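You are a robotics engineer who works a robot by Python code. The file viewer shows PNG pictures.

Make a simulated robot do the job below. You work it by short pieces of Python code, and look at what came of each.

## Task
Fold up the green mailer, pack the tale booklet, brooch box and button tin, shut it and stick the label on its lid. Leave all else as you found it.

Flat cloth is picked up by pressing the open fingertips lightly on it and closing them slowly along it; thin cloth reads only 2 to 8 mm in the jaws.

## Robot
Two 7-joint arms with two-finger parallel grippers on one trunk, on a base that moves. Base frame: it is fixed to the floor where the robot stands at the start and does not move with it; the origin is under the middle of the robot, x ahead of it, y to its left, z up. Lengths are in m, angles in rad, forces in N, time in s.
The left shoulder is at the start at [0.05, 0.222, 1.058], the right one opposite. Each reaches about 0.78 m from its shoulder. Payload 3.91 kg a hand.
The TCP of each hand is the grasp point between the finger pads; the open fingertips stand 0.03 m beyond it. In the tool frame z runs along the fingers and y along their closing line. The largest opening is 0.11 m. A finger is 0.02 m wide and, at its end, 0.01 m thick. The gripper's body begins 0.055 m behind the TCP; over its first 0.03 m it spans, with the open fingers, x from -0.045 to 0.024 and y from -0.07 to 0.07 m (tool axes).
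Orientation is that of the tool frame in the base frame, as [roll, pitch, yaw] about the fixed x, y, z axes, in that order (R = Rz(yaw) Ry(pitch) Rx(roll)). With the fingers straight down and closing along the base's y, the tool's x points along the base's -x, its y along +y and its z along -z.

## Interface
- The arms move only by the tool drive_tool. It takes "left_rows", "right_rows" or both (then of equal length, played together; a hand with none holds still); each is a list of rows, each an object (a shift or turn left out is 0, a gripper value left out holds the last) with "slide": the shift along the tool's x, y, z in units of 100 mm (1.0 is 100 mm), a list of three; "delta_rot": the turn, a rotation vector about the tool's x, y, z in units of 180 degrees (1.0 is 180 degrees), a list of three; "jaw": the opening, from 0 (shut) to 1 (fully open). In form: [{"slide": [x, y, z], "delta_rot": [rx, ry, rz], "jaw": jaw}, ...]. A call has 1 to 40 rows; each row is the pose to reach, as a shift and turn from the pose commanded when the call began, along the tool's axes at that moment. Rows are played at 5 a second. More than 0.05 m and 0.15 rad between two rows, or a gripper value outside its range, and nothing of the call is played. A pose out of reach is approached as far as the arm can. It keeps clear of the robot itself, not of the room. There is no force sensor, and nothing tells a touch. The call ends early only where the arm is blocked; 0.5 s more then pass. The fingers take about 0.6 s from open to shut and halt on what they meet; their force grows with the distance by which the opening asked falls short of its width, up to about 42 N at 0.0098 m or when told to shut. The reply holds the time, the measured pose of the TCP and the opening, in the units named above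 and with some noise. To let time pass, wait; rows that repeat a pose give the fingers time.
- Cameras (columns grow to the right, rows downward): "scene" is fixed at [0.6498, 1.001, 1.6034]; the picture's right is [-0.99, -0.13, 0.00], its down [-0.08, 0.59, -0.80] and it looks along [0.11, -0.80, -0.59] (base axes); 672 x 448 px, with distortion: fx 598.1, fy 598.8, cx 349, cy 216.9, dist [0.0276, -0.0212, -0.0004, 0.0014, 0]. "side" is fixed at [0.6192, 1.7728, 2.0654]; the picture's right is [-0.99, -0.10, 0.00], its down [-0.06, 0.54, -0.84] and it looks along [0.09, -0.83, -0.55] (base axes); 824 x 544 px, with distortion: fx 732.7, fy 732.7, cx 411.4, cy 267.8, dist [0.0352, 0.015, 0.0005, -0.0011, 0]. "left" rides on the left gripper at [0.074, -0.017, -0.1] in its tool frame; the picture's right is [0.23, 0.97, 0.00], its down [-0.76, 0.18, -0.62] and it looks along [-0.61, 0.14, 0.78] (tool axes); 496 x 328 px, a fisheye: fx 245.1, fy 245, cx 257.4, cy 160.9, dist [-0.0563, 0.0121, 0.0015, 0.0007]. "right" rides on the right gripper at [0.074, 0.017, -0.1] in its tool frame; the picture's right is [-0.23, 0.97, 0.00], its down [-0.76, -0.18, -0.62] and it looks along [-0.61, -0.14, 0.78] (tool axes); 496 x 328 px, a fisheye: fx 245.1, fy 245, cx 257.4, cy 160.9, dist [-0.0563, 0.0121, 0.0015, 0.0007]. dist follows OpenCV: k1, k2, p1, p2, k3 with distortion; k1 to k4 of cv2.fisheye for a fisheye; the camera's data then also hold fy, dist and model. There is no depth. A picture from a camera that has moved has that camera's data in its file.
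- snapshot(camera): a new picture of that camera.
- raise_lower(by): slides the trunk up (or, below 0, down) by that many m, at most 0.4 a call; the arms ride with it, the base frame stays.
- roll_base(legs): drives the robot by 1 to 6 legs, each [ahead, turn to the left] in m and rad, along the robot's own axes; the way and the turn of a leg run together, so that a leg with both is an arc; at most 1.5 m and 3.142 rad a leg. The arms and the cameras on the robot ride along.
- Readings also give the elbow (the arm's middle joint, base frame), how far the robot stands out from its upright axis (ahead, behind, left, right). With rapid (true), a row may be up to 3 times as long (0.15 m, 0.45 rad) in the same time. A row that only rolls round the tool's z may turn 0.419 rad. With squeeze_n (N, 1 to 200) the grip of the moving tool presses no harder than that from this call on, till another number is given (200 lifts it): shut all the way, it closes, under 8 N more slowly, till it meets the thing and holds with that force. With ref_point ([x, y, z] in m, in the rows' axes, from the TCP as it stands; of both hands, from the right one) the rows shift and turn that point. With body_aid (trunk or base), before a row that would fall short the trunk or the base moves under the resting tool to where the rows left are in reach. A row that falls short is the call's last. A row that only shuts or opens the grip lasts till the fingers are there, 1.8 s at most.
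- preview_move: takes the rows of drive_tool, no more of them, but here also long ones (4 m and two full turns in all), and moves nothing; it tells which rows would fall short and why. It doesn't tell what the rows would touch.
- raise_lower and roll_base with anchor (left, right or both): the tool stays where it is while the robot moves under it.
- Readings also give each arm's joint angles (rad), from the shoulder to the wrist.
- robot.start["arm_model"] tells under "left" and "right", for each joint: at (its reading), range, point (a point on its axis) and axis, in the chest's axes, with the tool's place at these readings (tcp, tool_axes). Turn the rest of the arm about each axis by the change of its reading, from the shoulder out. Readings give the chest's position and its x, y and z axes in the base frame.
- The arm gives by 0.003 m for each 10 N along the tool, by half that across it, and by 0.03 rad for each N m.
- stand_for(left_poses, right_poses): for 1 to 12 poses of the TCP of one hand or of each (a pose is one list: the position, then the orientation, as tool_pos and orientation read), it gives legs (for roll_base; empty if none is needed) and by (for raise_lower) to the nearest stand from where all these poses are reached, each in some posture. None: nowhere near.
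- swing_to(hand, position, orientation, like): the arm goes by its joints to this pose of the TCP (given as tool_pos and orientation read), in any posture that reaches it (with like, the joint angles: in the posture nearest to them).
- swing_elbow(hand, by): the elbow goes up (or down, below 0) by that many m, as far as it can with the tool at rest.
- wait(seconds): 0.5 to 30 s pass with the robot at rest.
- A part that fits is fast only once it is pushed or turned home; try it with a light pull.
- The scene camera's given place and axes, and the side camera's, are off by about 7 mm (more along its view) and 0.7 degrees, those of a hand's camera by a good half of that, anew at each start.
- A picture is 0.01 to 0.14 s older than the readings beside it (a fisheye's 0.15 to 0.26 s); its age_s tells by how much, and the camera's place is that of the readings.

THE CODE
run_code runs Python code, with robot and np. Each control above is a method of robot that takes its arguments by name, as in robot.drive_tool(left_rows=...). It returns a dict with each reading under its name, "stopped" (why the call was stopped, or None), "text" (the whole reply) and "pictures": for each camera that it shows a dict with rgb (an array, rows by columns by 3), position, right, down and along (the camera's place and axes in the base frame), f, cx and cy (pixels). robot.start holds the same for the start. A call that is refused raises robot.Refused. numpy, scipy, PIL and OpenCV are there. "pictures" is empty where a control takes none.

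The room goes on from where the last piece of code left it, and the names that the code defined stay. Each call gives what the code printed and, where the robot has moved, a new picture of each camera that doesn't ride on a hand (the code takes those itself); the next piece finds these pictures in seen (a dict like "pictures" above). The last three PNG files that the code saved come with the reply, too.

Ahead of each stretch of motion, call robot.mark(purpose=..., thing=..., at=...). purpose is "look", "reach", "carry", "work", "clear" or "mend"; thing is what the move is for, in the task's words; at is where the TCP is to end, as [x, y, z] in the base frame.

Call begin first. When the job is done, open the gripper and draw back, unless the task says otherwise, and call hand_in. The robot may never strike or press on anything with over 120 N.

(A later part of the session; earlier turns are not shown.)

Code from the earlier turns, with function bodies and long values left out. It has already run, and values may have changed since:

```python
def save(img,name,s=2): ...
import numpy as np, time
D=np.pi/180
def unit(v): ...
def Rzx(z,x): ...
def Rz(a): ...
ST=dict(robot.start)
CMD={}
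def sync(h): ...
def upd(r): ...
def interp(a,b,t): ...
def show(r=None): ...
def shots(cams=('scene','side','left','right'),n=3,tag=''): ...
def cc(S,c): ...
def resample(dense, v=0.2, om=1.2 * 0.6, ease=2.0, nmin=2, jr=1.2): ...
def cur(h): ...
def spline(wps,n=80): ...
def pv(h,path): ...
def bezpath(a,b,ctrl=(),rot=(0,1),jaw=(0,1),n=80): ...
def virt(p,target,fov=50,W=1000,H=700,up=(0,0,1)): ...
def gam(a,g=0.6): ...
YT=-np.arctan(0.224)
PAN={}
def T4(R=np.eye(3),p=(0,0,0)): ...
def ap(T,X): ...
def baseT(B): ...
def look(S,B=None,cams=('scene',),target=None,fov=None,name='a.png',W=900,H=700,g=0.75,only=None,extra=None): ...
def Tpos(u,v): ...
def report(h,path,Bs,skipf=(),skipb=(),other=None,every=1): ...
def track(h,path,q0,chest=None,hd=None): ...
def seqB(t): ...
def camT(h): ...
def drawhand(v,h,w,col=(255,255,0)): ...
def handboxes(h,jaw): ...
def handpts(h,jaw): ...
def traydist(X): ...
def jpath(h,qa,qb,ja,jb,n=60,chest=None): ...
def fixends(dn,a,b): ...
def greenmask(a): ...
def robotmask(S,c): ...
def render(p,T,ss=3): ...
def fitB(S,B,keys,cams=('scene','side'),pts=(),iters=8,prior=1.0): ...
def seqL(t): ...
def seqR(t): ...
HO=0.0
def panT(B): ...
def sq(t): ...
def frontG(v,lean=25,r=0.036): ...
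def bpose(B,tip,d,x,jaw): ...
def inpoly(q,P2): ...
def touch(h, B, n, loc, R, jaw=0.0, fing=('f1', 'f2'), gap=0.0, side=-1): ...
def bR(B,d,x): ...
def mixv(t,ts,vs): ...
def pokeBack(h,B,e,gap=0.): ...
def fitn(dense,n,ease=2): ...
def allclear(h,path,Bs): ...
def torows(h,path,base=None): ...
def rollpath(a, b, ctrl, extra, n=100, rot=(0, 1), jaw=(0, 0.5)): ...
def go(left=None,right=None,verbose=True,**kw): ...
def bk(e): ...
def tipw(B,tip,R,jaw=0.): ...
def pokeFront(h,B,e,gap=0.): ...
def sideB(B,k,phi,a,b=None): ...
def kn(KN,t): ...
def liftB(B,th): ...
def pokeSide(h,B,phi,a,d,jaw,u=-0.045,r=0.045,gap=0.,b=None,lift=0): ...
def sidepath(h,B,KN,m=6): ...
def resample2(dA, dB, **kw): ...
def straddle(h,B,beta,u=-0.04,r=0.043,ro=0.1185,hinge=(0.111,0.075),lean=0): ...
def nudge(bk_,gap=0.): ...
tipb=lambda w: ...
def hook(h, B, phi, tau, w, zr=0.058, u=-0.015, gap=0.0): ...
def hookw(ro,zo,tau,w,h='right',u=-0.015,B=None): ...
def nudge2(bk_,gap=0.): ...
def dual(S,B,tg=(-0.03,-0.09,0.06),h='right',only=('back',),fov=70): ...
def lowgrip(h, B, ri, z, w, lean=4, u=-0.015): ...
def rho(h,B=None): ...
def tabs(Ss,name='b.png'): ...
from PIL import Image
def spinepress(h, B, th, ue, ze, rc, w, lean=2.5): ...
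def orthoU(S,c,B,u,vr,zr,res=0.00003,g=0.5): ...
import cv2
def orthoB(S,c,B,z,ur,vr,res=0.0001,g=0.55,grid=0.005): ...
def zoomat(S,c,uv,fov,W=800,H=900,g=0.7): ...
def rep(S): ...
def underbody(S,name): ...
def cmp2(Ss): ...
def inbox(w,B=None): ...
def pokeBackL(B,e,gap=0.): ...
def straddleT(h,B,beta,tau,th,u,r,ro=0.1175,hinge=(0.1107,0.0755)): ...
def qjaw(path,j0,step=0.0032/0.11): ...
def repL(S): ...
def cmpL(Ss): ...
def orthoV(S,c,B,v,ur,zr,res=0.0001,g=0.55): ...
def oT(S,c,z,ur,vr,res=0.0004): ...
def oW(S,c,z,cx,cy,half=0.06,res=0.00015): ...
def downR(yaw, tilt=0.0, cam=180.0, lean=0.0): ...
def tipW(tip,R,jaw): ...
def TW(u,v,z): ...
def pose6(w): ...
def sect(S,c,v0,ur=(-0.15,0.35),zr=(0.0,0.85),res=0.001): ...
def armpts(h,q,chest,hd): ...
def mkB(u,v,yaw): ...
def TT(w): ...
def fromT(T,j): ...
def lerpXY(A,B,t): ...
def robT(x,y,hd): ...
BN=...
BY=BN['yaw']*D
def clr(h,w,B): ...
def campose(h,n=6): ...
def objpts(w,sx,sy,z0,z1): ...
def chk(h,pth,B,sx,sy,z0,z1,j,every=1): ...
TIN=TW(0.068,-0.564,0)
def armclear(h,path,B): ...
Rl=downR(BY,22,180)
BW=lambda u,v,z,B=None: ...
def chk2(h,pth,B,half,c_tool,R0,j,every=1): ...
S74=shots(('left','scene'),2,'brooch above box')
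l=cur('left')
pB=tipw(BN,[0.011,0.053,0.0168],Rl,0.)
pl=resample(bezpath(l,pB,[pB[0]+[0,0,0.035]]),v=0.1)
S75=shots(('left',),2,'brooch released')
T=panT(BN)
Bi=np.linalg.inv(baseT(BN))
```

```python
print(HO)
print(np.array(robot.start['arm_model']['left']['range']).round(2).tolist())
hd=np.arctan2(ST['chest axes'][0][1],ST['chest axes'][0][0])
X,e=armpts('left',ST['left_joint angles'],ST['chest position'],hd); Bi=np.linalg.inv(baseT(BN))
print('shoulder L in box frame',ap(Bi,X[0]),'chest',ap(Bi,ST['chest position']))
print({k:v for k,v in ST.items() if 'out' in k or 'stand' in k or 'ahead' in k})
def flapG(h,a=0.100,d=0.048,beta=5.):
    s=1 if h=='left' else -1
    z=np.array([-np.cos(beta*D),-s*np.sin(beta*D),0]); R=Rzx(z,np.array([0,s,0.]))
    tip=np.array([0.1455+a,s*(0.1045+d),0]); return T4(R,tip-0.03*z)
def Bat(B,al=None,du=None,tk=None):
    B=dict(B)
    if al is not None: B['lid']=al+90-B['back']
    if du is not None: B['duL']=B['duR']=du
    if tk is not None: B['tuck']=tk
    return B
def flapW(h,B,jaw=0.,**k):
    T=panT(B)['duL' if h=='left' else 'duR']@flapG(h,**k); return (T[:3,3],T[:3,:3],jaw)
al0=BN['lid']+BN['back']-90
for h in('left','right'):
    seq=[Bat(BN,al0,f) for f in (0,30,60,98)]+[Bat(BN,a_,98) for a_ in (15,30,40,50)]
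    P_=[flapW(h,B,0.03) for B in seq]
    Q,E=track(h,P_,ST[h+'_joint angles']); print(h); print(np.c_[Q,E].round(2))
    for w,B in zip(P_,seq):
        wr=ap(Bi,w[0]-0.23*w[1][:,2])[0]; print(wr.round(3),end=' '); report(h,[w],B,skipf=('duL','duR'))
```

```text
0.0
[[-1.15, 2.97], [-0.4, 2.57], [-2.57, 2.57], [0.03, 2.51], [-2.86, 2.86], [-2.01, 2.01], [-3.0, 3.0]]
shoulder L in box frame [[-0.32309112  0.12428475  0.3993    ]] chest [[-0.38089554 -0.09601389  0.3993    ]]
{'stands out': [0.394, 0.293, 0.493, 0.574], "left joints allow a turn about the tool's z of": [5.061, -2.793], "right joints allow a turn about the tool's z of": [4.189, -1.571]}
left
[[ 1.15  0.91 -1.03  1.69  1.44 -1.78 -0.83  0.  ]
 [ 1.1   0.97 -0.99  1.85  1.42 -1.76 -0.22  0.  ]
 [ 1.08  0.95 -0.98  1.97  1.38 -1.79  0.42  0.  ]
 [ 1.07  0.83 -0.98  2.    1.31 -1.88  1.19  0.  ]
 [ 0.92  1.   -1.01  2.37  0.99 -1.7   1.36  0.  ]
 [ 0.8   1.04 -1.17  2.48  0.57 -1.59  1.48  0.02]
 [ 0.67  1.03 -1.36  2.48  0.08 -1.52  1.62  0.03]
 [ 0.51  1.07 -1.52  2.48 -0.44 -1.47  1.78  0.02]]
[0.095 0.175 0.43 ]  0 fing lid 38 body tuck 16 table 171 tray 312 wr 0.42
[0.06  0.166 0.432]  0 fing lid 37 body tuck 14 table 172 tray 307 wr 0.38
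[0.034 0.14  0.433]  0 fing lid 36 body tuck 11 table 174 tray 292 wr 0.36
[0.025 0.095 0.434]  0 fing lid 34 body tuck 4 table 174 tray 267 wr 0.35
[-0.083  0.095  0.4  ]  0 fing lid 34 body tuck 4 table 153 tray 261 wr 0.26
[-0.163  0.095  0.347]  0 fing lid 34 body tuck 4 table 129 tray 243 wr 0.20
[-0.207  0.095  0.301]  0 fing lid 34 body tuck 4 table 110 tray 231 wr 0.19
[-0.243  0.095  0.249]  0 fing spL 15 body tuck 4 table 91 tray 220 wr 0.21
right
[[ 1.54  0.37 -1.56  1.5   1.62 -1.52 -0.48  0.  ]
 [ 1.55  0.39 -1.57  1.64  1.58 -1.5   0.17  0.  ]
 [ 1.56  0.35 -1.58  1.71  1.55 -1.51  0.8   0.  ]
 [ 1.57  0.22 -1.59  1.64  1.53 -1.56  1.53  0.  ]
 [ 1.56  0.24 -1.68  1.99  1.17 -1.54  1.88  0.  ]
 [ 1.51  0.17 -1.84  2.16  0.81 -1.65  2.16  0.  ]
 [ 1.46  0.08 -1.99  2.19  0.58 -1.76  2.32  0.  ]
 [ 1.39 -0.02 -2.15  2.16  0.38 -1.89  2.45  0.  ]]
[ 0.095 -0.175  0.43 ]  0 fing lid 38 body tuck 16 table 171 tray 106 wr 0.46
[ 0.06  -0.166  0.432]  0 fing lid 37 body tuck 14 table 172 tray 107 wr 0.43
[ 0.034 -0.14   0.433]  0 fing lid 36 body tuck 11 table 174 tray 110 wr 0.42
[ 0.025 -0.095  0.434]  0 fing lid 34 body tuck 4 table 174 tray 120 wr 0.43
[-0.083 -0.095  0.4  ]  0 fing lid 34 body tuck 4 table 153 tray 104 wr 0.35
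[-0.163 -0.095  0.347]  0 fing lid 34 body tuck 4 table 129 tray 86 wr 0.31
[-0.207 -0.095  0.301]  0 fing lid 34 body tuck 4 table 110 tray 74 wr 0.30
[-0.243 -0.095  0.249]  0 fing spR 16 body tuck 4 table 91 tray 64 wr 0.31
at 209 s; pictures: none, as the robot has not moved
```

```python
def stand(back,turn):
    hd0=ST['base'][2] if 'base' in ST else hd
    c=np.array(ST['chest position'],float); t=turn*D
    if abs(t)<1e-6: d=np.array([-back,0,0])
    else: d=np.array([-back*np.sin(t)/t,-back*(1-np.cos(t))/t,0])
    return c+Rz(hd)@d, hd+t
def lidtouch(h,B,a,v,R,jaw=0.,gap=0.): return touch(h,B,'lid',(0.1455+a,v),R,jaw,gap=gap)
def tucktouch(h,B,r,v,R,jaw=0.,gap=0.): return touch(h,B,'tuck',(0.2905+r,v),R,jaw,gap=gap)
def handR(B,tilt,lean,xdir):
    # tilt: top of the hand toward the robot; lean: top toward +v
    d=unit(np.array([-np.tan(tilt*D),np.tan(lean*D),1.])); return bR(B,d,xdir)
RL=handR(BN,10,15,[0,1,0]); RR=handR(BN,25,-15,[0,-1,0])
LAB=TW(0.035,-0.732,0.077)
def horizR(yaw,pitch,up=1):
    z=Rz(yaw)@np.array([np.cos(pitch*D),0,-np.sin(pitch*D)]); x=Rz(yaw)@np.array([0,up,0.]); return Rzx(z,x)
for back,turn in((0.12,0),(0.14,0),(0.12,6),(0.14,6)):
    ch,h2=stand(back,turn); print('---',back,turn,ap(Bi,ch).round(3))
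    for h in('left','right'):
        seq=[Bat(BN,al0,f) for f in (0,30,60,98)]+[Bat(BN,a_,98) for a_ in (15,30,40,50)]
        P_=[flapW(h,seq[0],0.3,a=0.15)]+[flapW(h,B,0.03) for B in seq]
        if h=='left': P_+=[lidtouch(h,Bat(BN,a_,90,105),0.07,0.045,RL) for a_ in (50,70,90)]
        else: P_+=[tucktouch(h,Bat(BN,a_,90,f),0.055,-0.03,RR) for a_,f in ((50,0),(50,50),(54,105),(69,105))]
        Q,E=track(h,P_,ST[h+'_joint angles'],ch,h2); print(h,'q4',Q[:,3].round(2),'maxE %.4f'%E.max(),'q6',Q[:,5].round(1),'q7',Q[:,6].round(1))
    for up in (1,-1):
        P_=[tipW(LAB,horizR(YT,15,up),0),tipw(BN,[-0.036,0,0.09],horizR(BY,15,up),0)]
        Q,E=track('right',P_,ST['right_joint angles'],ch,h2); print('label',up,np.c_[Q,E].round(2).tolist())
```

```text
--- 0.12 0 [[-0.501 -0.092  0.399]]
left q4 [0.93 0.96 1.21 1.37 1.42 1.89 2.14 2.23 2.24 1.57 1.63 1.64] maxE 0.0003 q6 [-1.9 -1.8 -1.8 -1.8 -1.9 -1.7 -1.5 -1.4 -1.3 -1.5 -1.5 -1.4] q7 [-1.2 -1.2 -0.5  0.1  0.8  1.   1.2  1.3  1.4 -0.8 -0.8 -0.8]
right q4 [0.57 0.61 0.94 1.07 1.   1.54 1.8  1.88 1.89 1.87 1.93 1.82 1.79] maxE 0.0004 q6 [-1.7 -1.6 -1.5 -1.5 -1.6 -1.4 -1.4 -1.5 -1.6 -1.3 -1.3 -1.2 -1.1] q7 [-1.  -1.  -0.3  0.4  1.1  1.5  1.8  1.9  2.1  0.1  0.2  0.1  0.2]
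label 1 [[2.94, 2.35, -2.54, 1.02, 2.13, -0.92, -0.01, 0.01], [0.94, -0.09, -1.86, 1.5, 2.8, 1.66, 0.25, 0.0]]
label -1 [[0.74, 1.4, -1.82, 0.93, 1.05, 0.98, -0.89, 0.0], [0.86, -0.07, -1.77, 1.5, 2.7, 1.62, -2.97, 0.0]]
--- 0.14 0 [[-0.521 -0.091  0.399]]
left q4 [0.73 0.77 1.07 1.25 1.3  1.8  2.06 2.16 2.17 1.47 1.53 1.54] maxE 0.0004 q6 [-1.8 -1.8 -1.8 -1.8 -1.9 -1.7 -1.5 -1.4 -1.2 -1.5 -1.5 -1.5] q7 [-1.3 -1.3 -0.6  0.   0.8  1.   1.1  1.2  1.4 -0.9 -0.9 -0.9]
right q4 [0.18 0.14 0.06 0.06 0.84 1.45 1.72 1.81 1.83 1.8  1.86 1.75 1.72] maxE 0.0314 q6 [-1.6 -1.6 -1.6 -1.6 -1.6 -1.4 -1.4 -1.4 -1.5 -1.3 -1.3 -1.2 -1.1] q7 [-1.2 -1.3 -0.7 -0.2  1.   1.4  1.7  1.9  2.  -0.   0.1  0.1  0.1]
label 1 [[2.19, 1.96, -2.54, 1.38, 2.83, -0.45, -0.08, 0.07], [0.97, -0.09, -1.85, 1.45, 2.83, 1.6, 0.27, 0.0]]
label -1 [[0.77, 1.36, -1.81, 0.87, 1.01, 0.96, -0.85, 0.0], [0.87, -0.07, -1.74, 1.45, 2.72, 1.56, -2.97, 0.0]]
--- 0.12 6 [[-0.501 -0.098  0.399]]
left q4 [0.69 0.73 1.05 1.23 1.28 1.78 2.05 2.14 2.16 1.45 1.52 1.52] maxE 0.0005 q6 [-1.8 -1.7 -1.8 -1.8 -1.9 -1.7 -1.5 -1.4 -1.2 -1.6 -1.5 -1.5] q7 [-1.3 -1.3 -0.6  0.   0.7  0.9  1.1  1.2  1.3 -0.9 -0.9 -0.9]
right q4 [0.83 0.87 1.11 1.22 1.16 1.64 1.88 1.95 1.96 1.95 2.   1.89 1.86] maxE 0.0002 q6 [-1.6 -1.6 -1.5 -1.5 -1.5 -1.4 -1.5 -1.5 -1.6 -1.3 -1.3 -1.2 -1.1] q7 [-0.9 -0.9 -0.2  0.5  1.2  1.6  1.9  2.   2.2  0.2  0.3  0.2  0.3]
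label 1 [[1.14, 1.45, -2.54, 0.98, -1.76, -1.17, -0.99, 0.0], [1.03, -0.05, -1.94, 1.55, -0.22, -1.76, -2.77, 0.0]]
label -1 [[0.65, 1.49, -1.92, 0.98, 1.25, 1.1, -0.97, 0.0], [0.84, 0.0, -1.73, 1.55, 2.69, 1.69, -2.97, 0.0]]
--- 0.14 6 [[-0.521 -0.098  0.399]]
left q4 [0.36 0.42 0.88 1.09 1.14 1.69 1.97 2.07 2.09 1.34 1.41 1.42] maxE 0.0013 q6 [-1.8 -1.7 -1.8 -1.8 -1.9 -1.8 -1.5 -1.4 -1.2 -1.6 -1.6 -1.5] q7 [-1.5 -1.5 -0.7 -0.1  0.6  0.8  1.   1.1  1.2 -1.  -1.  -1. ]
right q4 [0.61 0.65 0.96 1.09 1.02 1.55 1.8  1.89 1.9  1.88 1.94 1.83 1.79] maxE 0.0003 q6 [-1.7 -1.6 -1.5 -1.5 -1.6 -1.4 -1.4 -1.5 -1.6 -1.3 -1.3 -1.2 -1.1] q7 [-1.  -1.  -0.3  0.4  1.1  1.5  1.8  2.   2.1  0.1  0.2  0.2  0.2]
label 1 [[1.15, 1.41, -2.54, 0.94, -1.75, -1.14, -0.96, 0.0], [1.07, -0.05, -1.95, 1.51, -0.18, -1.7, -2.75, 0.0]]
label -1 [[0.66, 1.46, -1.87, 0.94, 1.21, 1.05, -0.94, 0.0], [0.86, 0.01, -1.7, 1.51, 2.7, 1.63, -2.97, 0.0]]
at 209 s; pictures: none, as the robot has not moved
```

```python
BN2=dict(BN); o=Rz(BY)@np.array([-0.002,0.003,0]); BN2['x']+=o[0]; BN2['y']+=o[1]
l=cur('left'); preL=flapW('left',BN2,0.32,a=0.148)
wl=[l,(l[0]+[0,0,0.045],l[1],0.58),(l[0]+[-0.003,0.006,0.10],interp(l,preL,0.08)[1],0.58),tipw(BN2,[0.012,0.125,0.19],interp(l,preL,0.55)[1],0.42),tipw(BN2,[0.052,0.156,0.236],interp(l,preL,0.93)[1],0.32),preL]
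pl=qjaw(resample(spline(wl,150),v=0.16),0.58); print(len(pl)); pv('left',pl)
t=cur('right'); Rb=downR(BY,0,-90)
pT=tipW(np.r_[BW(-0.002,-0.037,0)[:2],0.7985],Rb,0.)
hT=(pT[0]+[0,0,0.075],Rb,0.)
dn=bezpath(t,hT,[t[0]+[0,0,0.12],t[0]+[0,0,0.14],BW(-0.03,-0.25,0.17),hT[0]+[0,0,0.07]],rot=(0.2,0.9))[:-1]+spline([hT,pT],20)
pr=resample(dn,v=0.17); print(len(pr)); pv('right',pr)
report('left',pl,BN2,skipf=('base',),other=[(w[0],w[1],0.5) for w in pr])
cT=t[1].T@(np.r_[TIN[:2],0.792]-t[0])
chk2('right',pr,BN2,np.array([0.028,0.028,0.01]),cT,np.eye(3),0.5)
print(min(traydist(objpts(w,0.028,0.028,0.017,0.037)).min() for w in pr))
```

```text
16
preview: every row is in reach
23
preview: every row is in reach
 0 fing inL 11 body spL 21 table 22 tray 163 wr 0.31 hand 514
 1 fing inL 11 body spL 44 table 46 tray 168 wr 0.30 hand 514
 2 fing inL 16 body lid 58 table 77 tray 172 wr 0.29 hand 509
 3 fing spL 36 body lid 60 table 108 tray 181 wr 0.27 hand 491
 4 fing spL 53 body tuck 58 table 126 tray 195 wr 0.27 hand 468
 5 fing lid 51 body tuck 54 table 141 tray 215 wr 0.27 hand 451
 6 fing duL 48 body tuck 50 table 155 tray 238 wr 0.27 hand 438
 7 fing duL 45 body tuck 47 table 169 tray 263 wr 0.28 hand 425
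 8 fing duL 39 body tuck 47 table 182 tray 283 wr 0.29 hand 410
 9 fing duL 35 body tuck 46 table 195 tray 299 wr 0.31 hand 391
10 fing duL 30 body tuck 48 table 210 tray 315 wr 0.33 hand 369
11 fing duL 34 body tuck 53 table 224 tray 331 wr 0.35 hand 346
12 fing duL 39 body tuck 58 table 233 tray 344 wr 0.37 hand 322
13 fing duL 39 body tuck 58 table 234 tray 349 wr 0.39 hand 295
14 fing duL 30 body tuck 45 table 223 tray 337 wr 0.42 hand 261
15 fing duL 28 body tuck 40 table 218 tray 333 wr 0.42 hand 227
0 [ -82.  -571.    14.4] obj duR 412 hand duR 382
1 [ -81.9 -570.3   39.8] obj duR 405 hand duR 381
2 [ -80.7 -563.5   72.7] obj duR 393 hand duR 375
3 [ -77.3 -543.1   98.9] obj duR 370 hand duR 355
4 [ -72.5 -513.6  114.4] obj duR 341 hand duR 326
5 [ -67.3 -481.6  123.6] obj duR 309 hand duR 296
6 [ -62.  -448.7  129.6] obj duR 277 hand duR 264
7 [ -56.7 -415.6  133.8] obj duR 245 hand duR 233
8 [ -51.4 -382.4  136.7] obj duR 213 hand duR 203
9 [ -46.1 -349.1  138.8] obj duR 181 hand duR 174
10 [ -40.9 -315.8  140.1] obj duR 151 hand duR 143
11 [ -35.7 -282.4  140.9] obj duR 122 hand duR 114
12 [ -30.6 -249.   141.1] obj duR 97 hand duR 87
13 [ -25.5 -215.6  140.6] obj duR 79 hand duR 66
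14 [ -20.5 -182.2  139.5] obj duR 71 hand duR 53
15 [ -15.5 -148.9  137.3] obj spR 59 hand duR 42
16 [ -10.7 -115.7  133.6] obj spR 54 hand tuck 33
17 [ -6.  -82.9 127.2] obj spR 48 hand lid 28
18 [ -1.7 -52.2 114.1] obj spR 43 hand lid 23
19 [  0.  -40.   84.6] obj inR 37 hand lid 20
20 [  0.  -40.   50.8] obj inR 36 hand lid 18
21 [  0.  -40.   25.4] obj base 18 hand lid 17
22 [  0. -40.  17.] obj base 10 hand base 15
0.044611028507343616
at 209 s; pictures: scene, side
```

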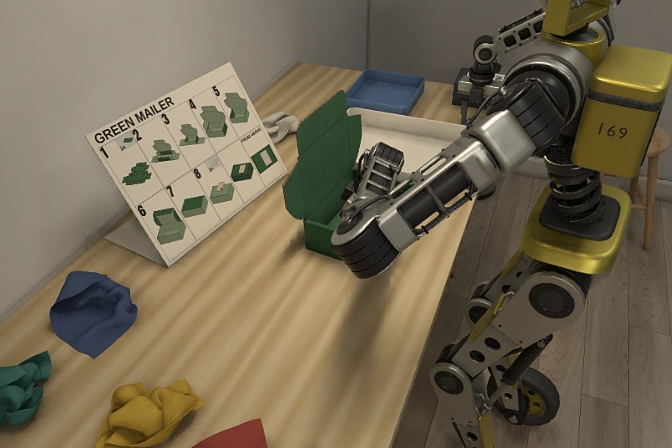

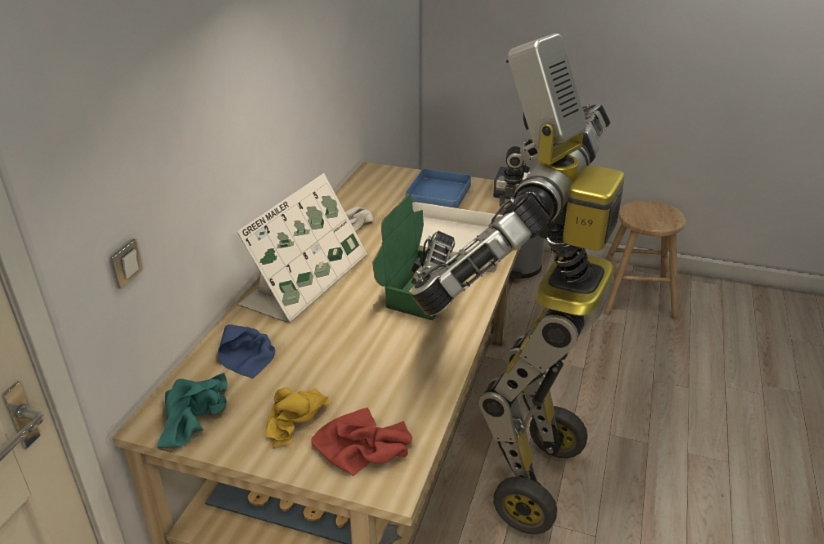

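```python
pT=tipW(np.r_[BW(-0.005,-0.037,0)[:2],0.7985],Rb,0.)
hT=(pT[0]+[0,0,0.075],Rb,0.)
dn=bezpath(t,hT,[t[0]+[0,0,0.12],t[0]+[0,0,0.14],BW(-0.03,-0.25,0.17),hT[0]+[0,0,0.07]],rot=(0.2,0.9))[:-1]+spline([hT,pT],20)
pr=resample(dn,v=0.17,ease=3)
robot.mark(purpose='carry',thing='button tin',at=[float(x) for x in pT[0]])
r=go(left=pl,right=pr)
S76=shots(('left','right','scene'),2,'tin down')
Image.fromarray(np.hstack([S76['left']['rgb'],S76['right']['rgb']])).resize((1488,492),Image.BICUBIC).save('a.png')
```

```text
left [0.8921 0.0652 1.0287] err mm [-0.3 -0.1 -1.9] deg [ 0.1  0.  -0.5] grip 0.0354 q [ 1.33  0.93 -1.11  1.68  1.56 -1.83 -0.81]
right [ 0.7458 -0.0883  0.8315] err mm [1.6 1.4 3. ] deg [-0.1  0.   0.3] grip 0.0546 q [ 1.24  0.01 -1.72  1.45  1.26 -1.39 -0.13]
t 214.1 base [0.37, -0.0232, -0.372] chest [0.3702, -0.0215, 1.1793] stopped None
at 214 s; pictures: scene, side, a.png
```

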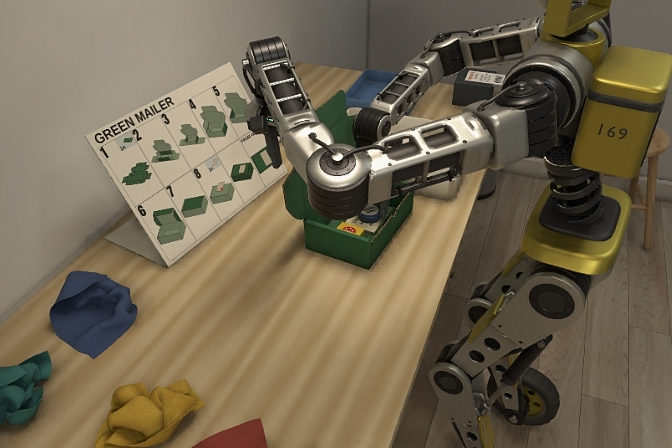

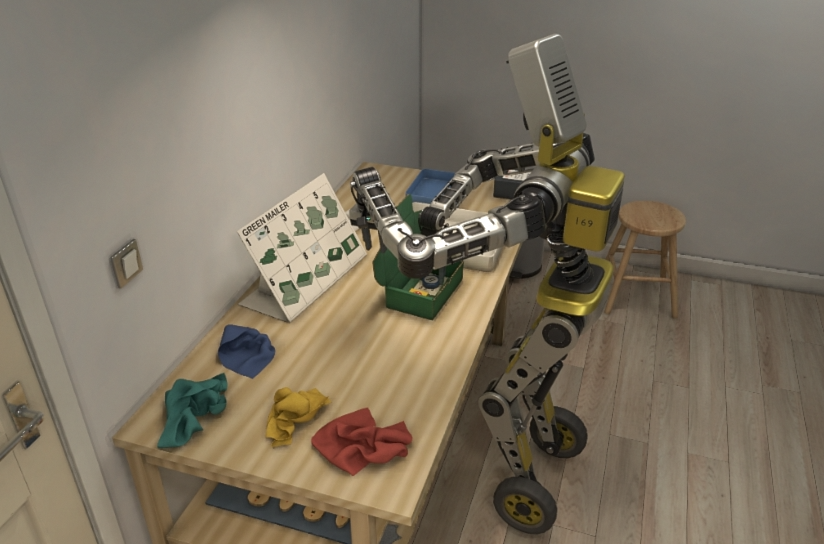

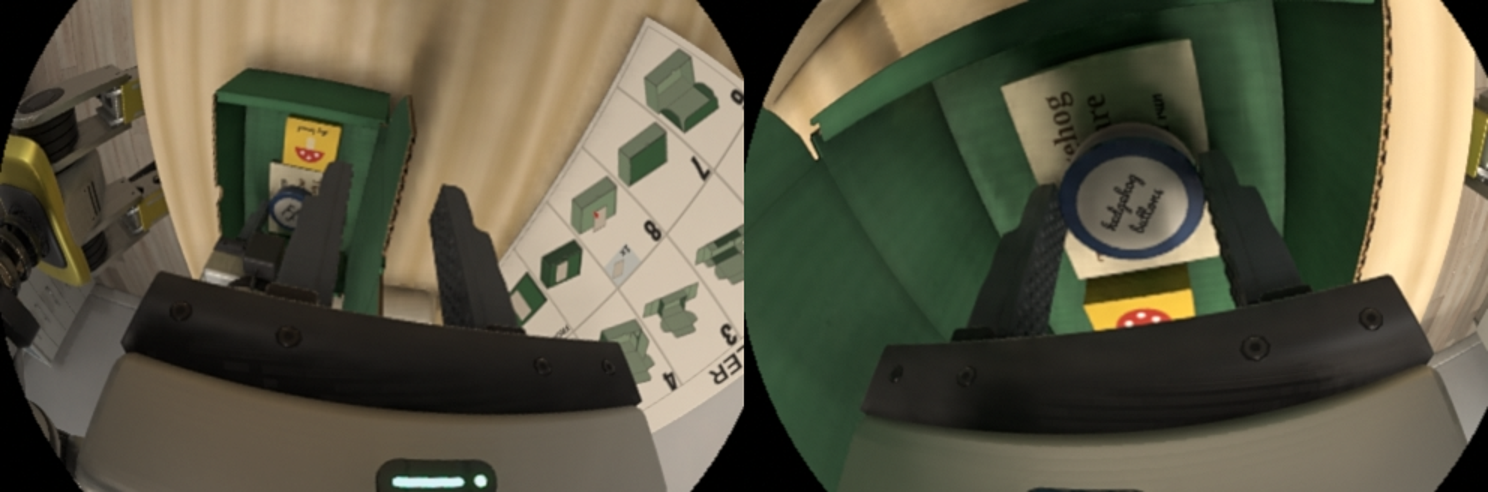

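```python
t=cur('right'); t=(t[0],t[1],0.6); preR=flapW('right',BN2,0.32,a=0.148)
wr=[t,(t[0]+[0,0,0.04],t[1],0.6),tipw(BN2,[-0.003,-0.06,0.115],interp(t,preR,0.2)[1],0.55),tipw(BN2,[0.008,-0.13,0.19],interp(t,preR,0.6)[1],0.42),tipw(BN2,[0.052,-0.156,0.236],interp(t,preR,0.95)[1],0.32),preR]
pr=qjaw(resample(spline(wr,150),v=0.16),0.6); print(len(pr)); tx=pv('right',pr)
report('right',pr,BN2,skipf=('base',),other=[cur('left')])
```

```text
12
preview: every row is in reach
 0 fing front 20 body lid 20 table 26 tray 92 wr 0.46 hand 122
 1 fing front 21 body lid 21 table 50 tray 111 wr 0.46 hand 118
 2 fing front 28 body lid 23 table 81 tray 108 wr 0.44 hand 124
 3 fing lid 36 body lid 24 table 109 tray 105 wr 0.43 hand 137
 4 fing lid 38 body tuck 23 table 135 tray 105 wr 0.42 hand 156
 5 fing duR 39 body tuck 20 table 157 tray 108 wr 0.41 hand 175
 6 fing duR 38 body tuck 16 table 178 tray 118 wr 0.40 hand 197
 7 fing duR 37 body tuck 29 table 201 tray 137 wr 0.40 hand 216
 8 fing duR 34 body tuck 46 table 223 tray 158 wr 0.41 hand 228
 9 fing duR 38 body tuck 55 table 234 tray 169 wr 0.44 hand 235
10 fing duR 30 body tuck 45 table 223 tray 158 wr 0.45 hand 233
11 fing duR 28 body tuck 40 table 218 tray 153 wr 0.46 hand 231
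at 214 s; pictures: scene, side
```

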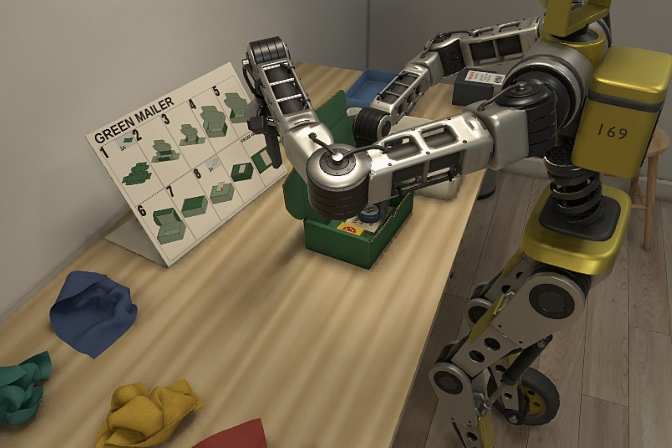

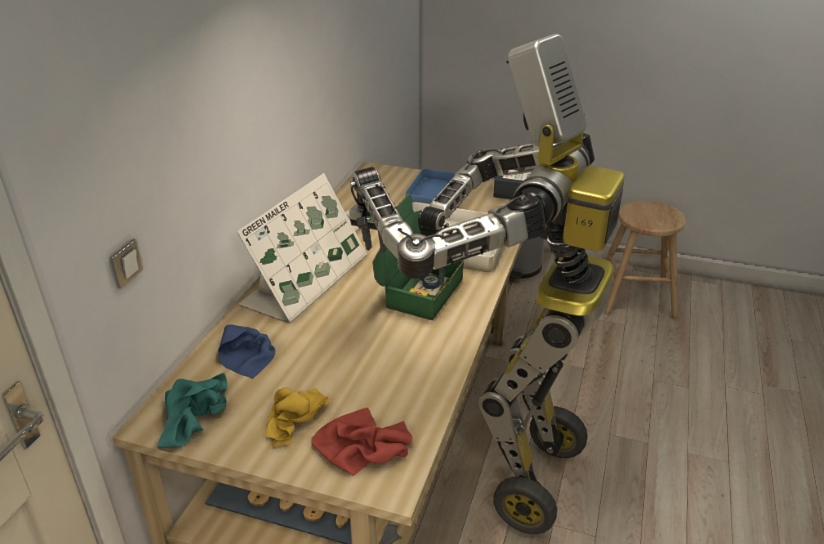

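```python
wr=[t,(t[0]+[0,0,0.04],t[1],0.6),tipw(BN2,[-0.008,-0.062,0.115],interp(t,preR,0.2)[1],0.55),tipw(BN2,[0.002,-0.135,0.19],interp(t,preR,0.6)[1],0.42),tipw(BN2,[0.052,-0.156,0.236],interp(t,preR,0.95)[1],0.32),preR]
pr=qjaw(resample(spline(wr,150),v=0.15),0.6)
robot.mark(purpose='clear',thing='button tin',at=[float(x) for x in preR[0]])
r=go(right=[t]+pr)
S77=shots(('left','right','scene','side'),2,'prepinch before roll')
Image.fromarray(np.hstack([S77['left']['rgb'],S77['right']['rgb']])).resize((1488,492),Image.BICUBIC).save('a.png')
look(S77,BN2,('left','right'),target=BW(0.03,0,0.08),fov=85,name='b.png',W=800,H=800)
```

```text
left [0.8923 0.0653 1.0283] err mm [-0.1 -0.  -2.3] deg [ 0.1  0.2 -0.5] grip 0.0354 q [ 1.32  0.93 -1.12  1.68  1.55 -1.82 -0.82]
right [ 0.7915 -0.2289  1.0331] err mm [ 1.1 -1.2  2.5] deg [-0.1  0.2  0.1] grip 0.0348 q [ 1.54  0.34 -1.4   1.48  1.61 -1.68 -0.47]
t 217.5 base [0.3699, -0.0232, -0.372] chest [0.372, -0.0222, 1.1817] stopped None
at 218 s; pictures: scene, side, a.png, b.png
```

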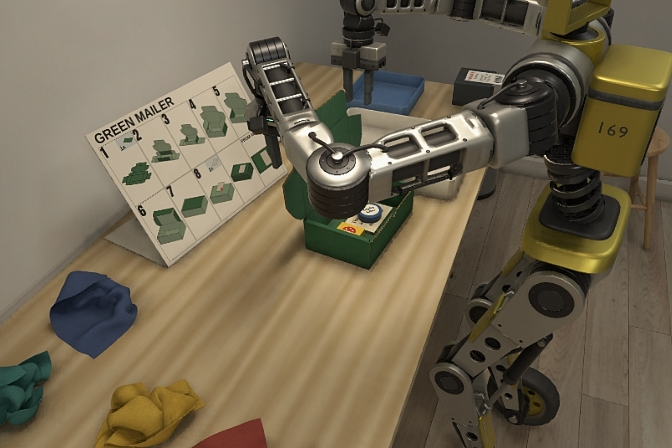

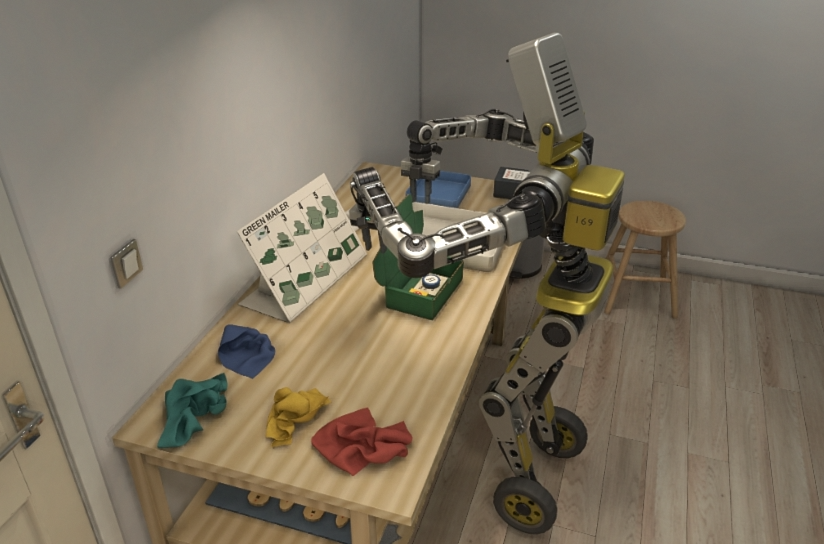

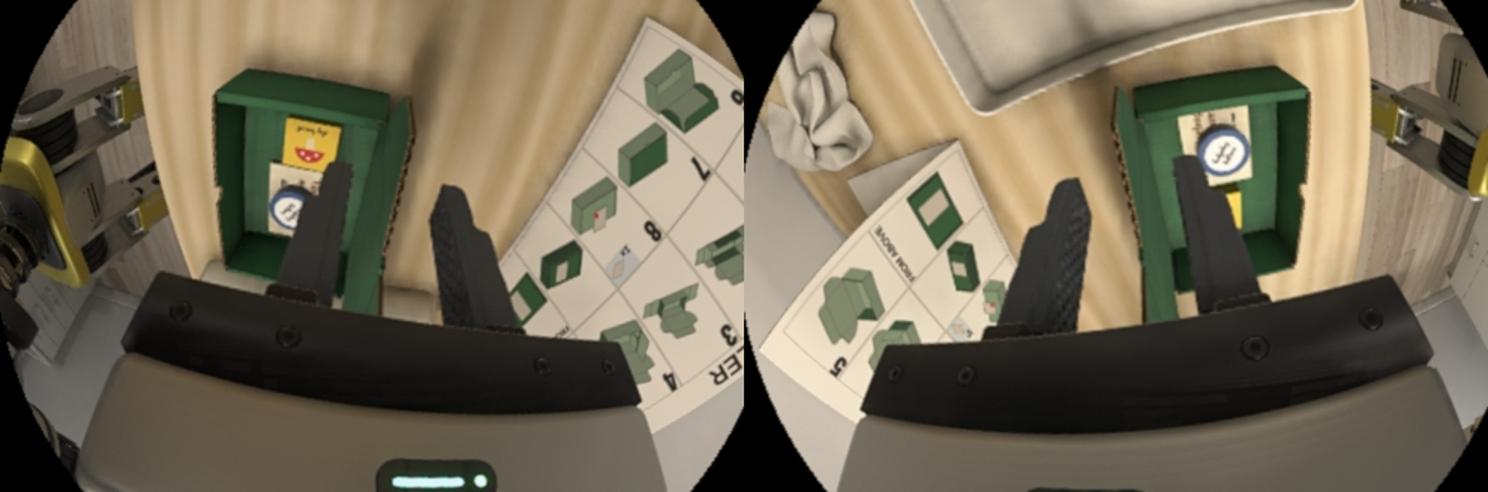

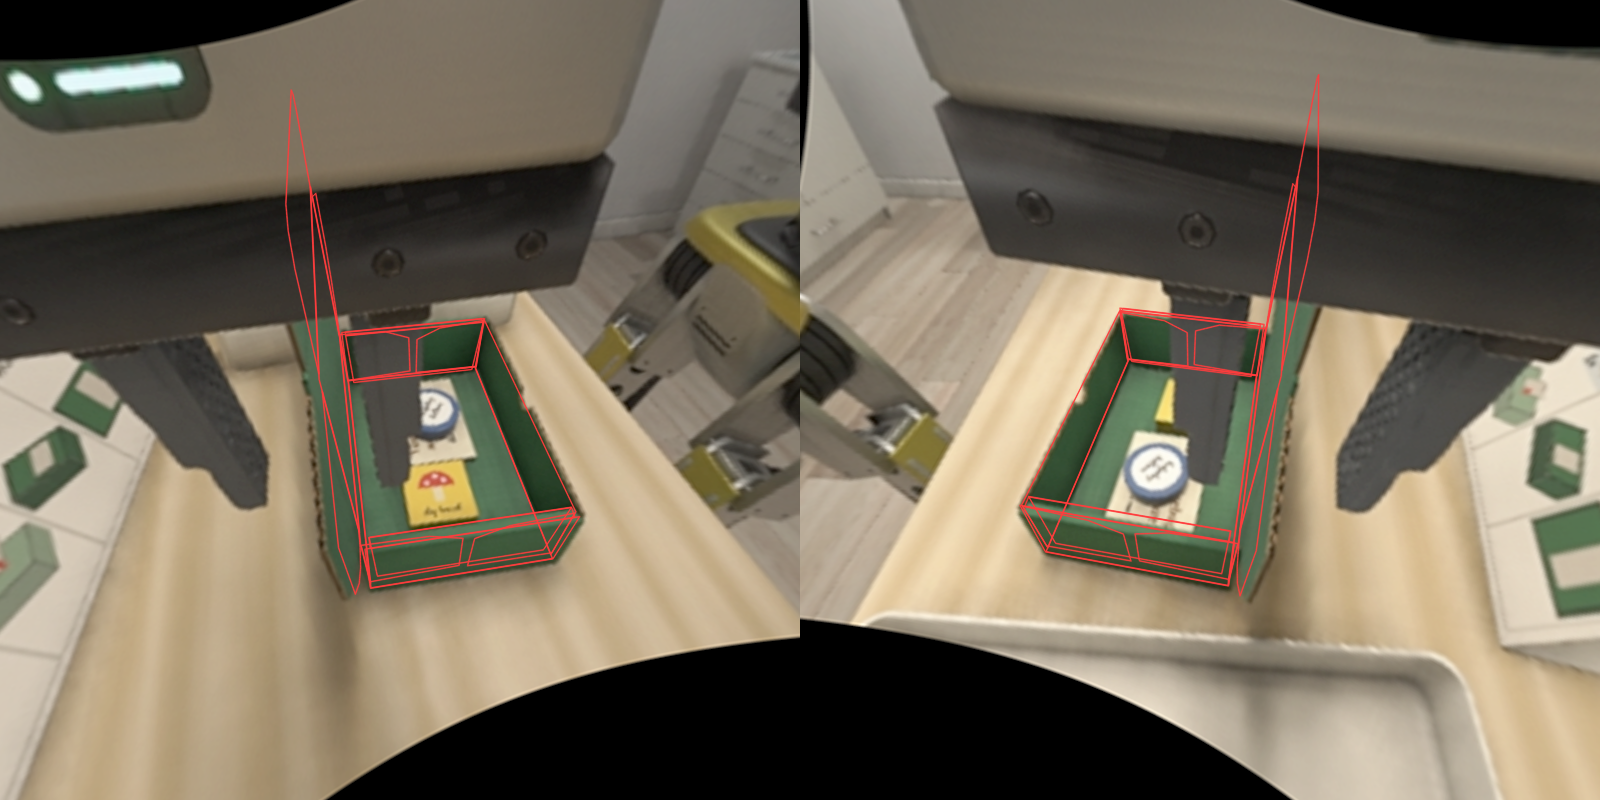

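```python
robot.mark(purpose='reach',thing='mailer dust flaps',at=[float(x) for x in CMD['right'][0]])
r=robot.roll_base(legs=[[-0.105,4.5*D]],anchor='both'); upd(r); print(r['text'][:1500]); show()
S78=shots(('left','right','scene','side'),3,'prepinch after roll')
look(S78,BN2,('left','right'),target=BW(0.03,0,0.08),fov=85,name='b.png',W=800,H=800)
```

```text
clock: 220.4
left_tool_pos: [0.8907, 0.0641, 1.0286]
left_orientation: [-3.088, 0.085, 1.234]
left_grip_width: 0.0354
left_joint angles: [1.468, 0.471, -1.182, 0.934, 1.391, -1.806, -1.182]
left_elbow: [0.68, 0.2438, 1.162]
right_tool_pos: [0.7917, -0.2296, 1.033]
right_orientation: [3.094, 0.083, -1.913]
right_grip_width: 0.0348
right_joint angles: [1.564, 0.216, -1.386, 0.93, 1.548, -1.689, -0.806]
right_elbow: [0.5234, -0.3418, 1.1854]
trunk travel left (down, up): [-0.424, 0.058]
robot x, y, heading: [0.2717, 0.0099, -0.288]
stands out: [0.641, 0.293, 0.41, 0.336]
chest position: [0.2707, 0.0118, 1.1819]
chest axes: [[0.9579, -0.2872, 0.0], [0.2872, 0.9579, 0.0002], [-0.0001, -0.0002, 1.0]]
left [0.8907 0.0641 1.0286] err mm [-1.7 -1.2 -2. ] deg [ 0.2  0.1 -0.3] grip 0.0354 q [ 1.47  0.47 -1.18  0.93  1.39 -1.81 -1.18]
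right [ 0.7917 -0.2296  1.033 ] err mm [ 1.3 -1.9  2.4] deg [-0.3 -0.1 -0.2] grip 0.0348 q [ 1.56  0.22 -1.39  0.93  1.55 -1.69 -0.81]
t 220.4 base [0.2717, 0.0099, -0.288] chest [0.2707, 0.0118, 1.1819] stopped None
at 220 s; pictures: scene, side, b.png
```

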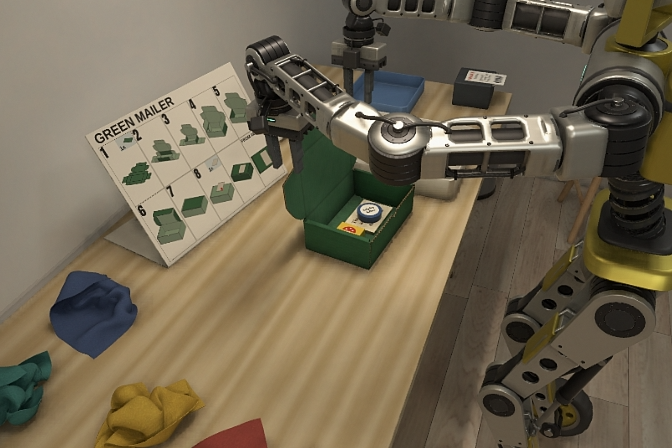

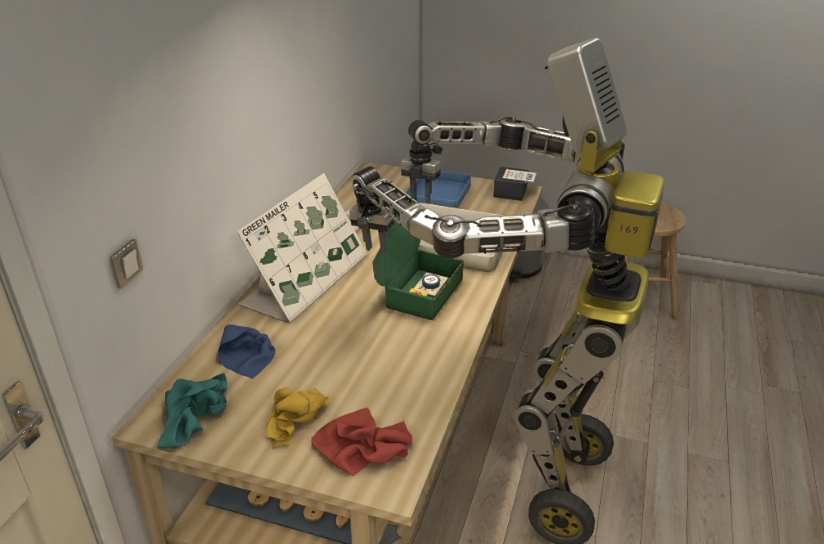

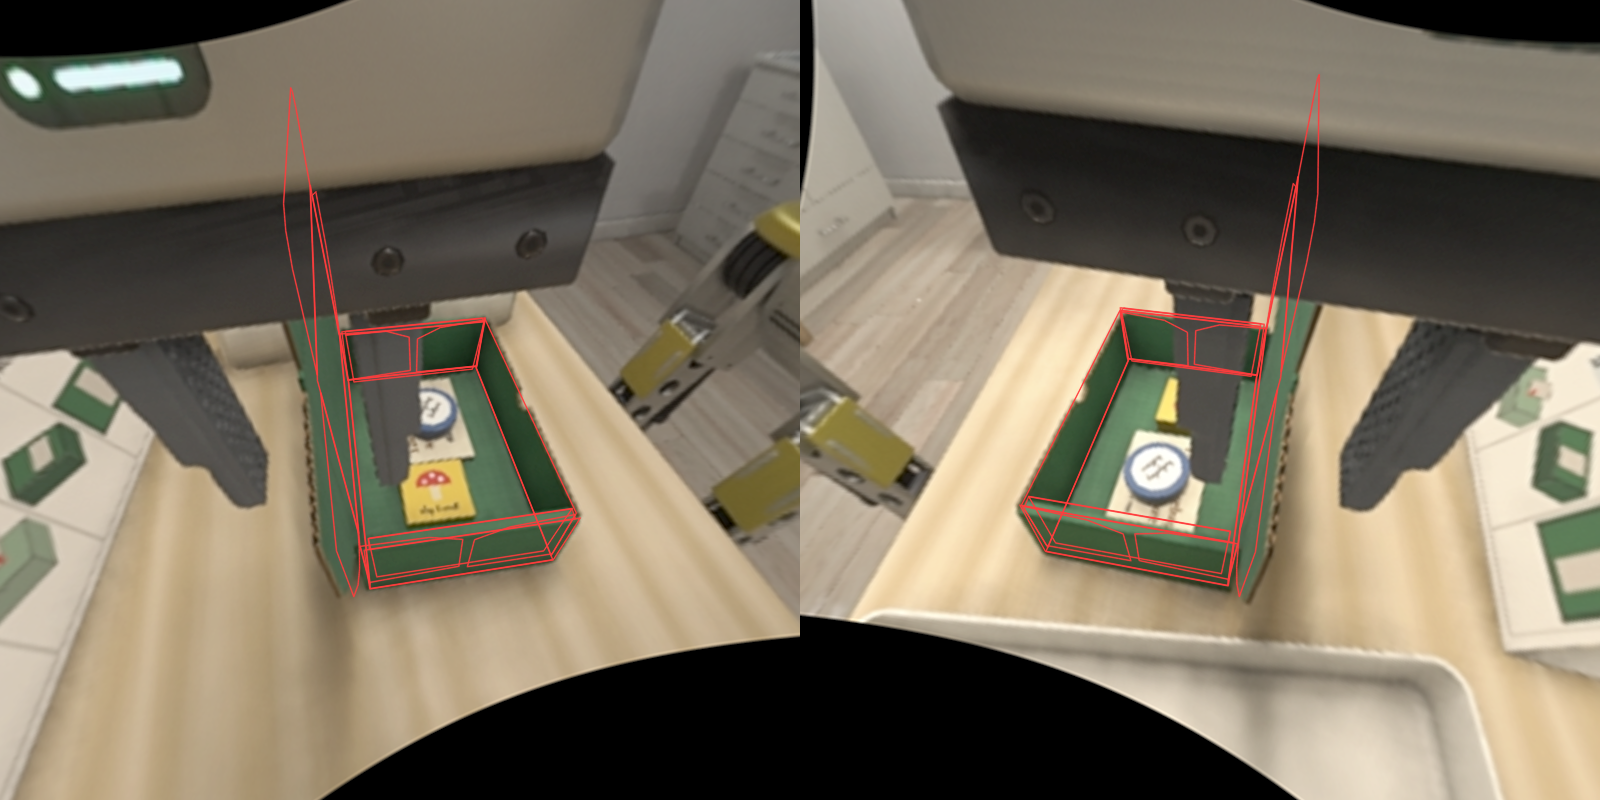

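```python
sync('left'); sync('right')
VV={}
for c,nm in(('left','a.png'),('right','b.png')):
    s=1 if c=='left' else -1
    v=virt(cc(S78,c),BW(0.015,s*0.03,0.075),52,1100,1100,(0,0,1)); v['rgb']=gam(v['rgb'],0.6); VV[c]=v
    im=v['rgb'].copy()
    for k in range(0,1100,100):
        cv2.line(im,(k,0),(k,10),(255,0,0),1); cv2.putText(im,str(k),(k+2,22),0,0.45,(255,0,0),1); cv2.line(im,(0,k),(10,k),(255,0,0),1); cv2.putText(im,str(k),(12,k+4),0,0.45,(255,0,0),1)
    Image.fromarray(im).save(nm)
look(S78,BN2,('scene',),target=BW(0.03,0.02,0.11),fov=18,name='c.png',W=1100,H=1100)
```

```text
at 220 s; pictures: a.png, b.png, c.png
```

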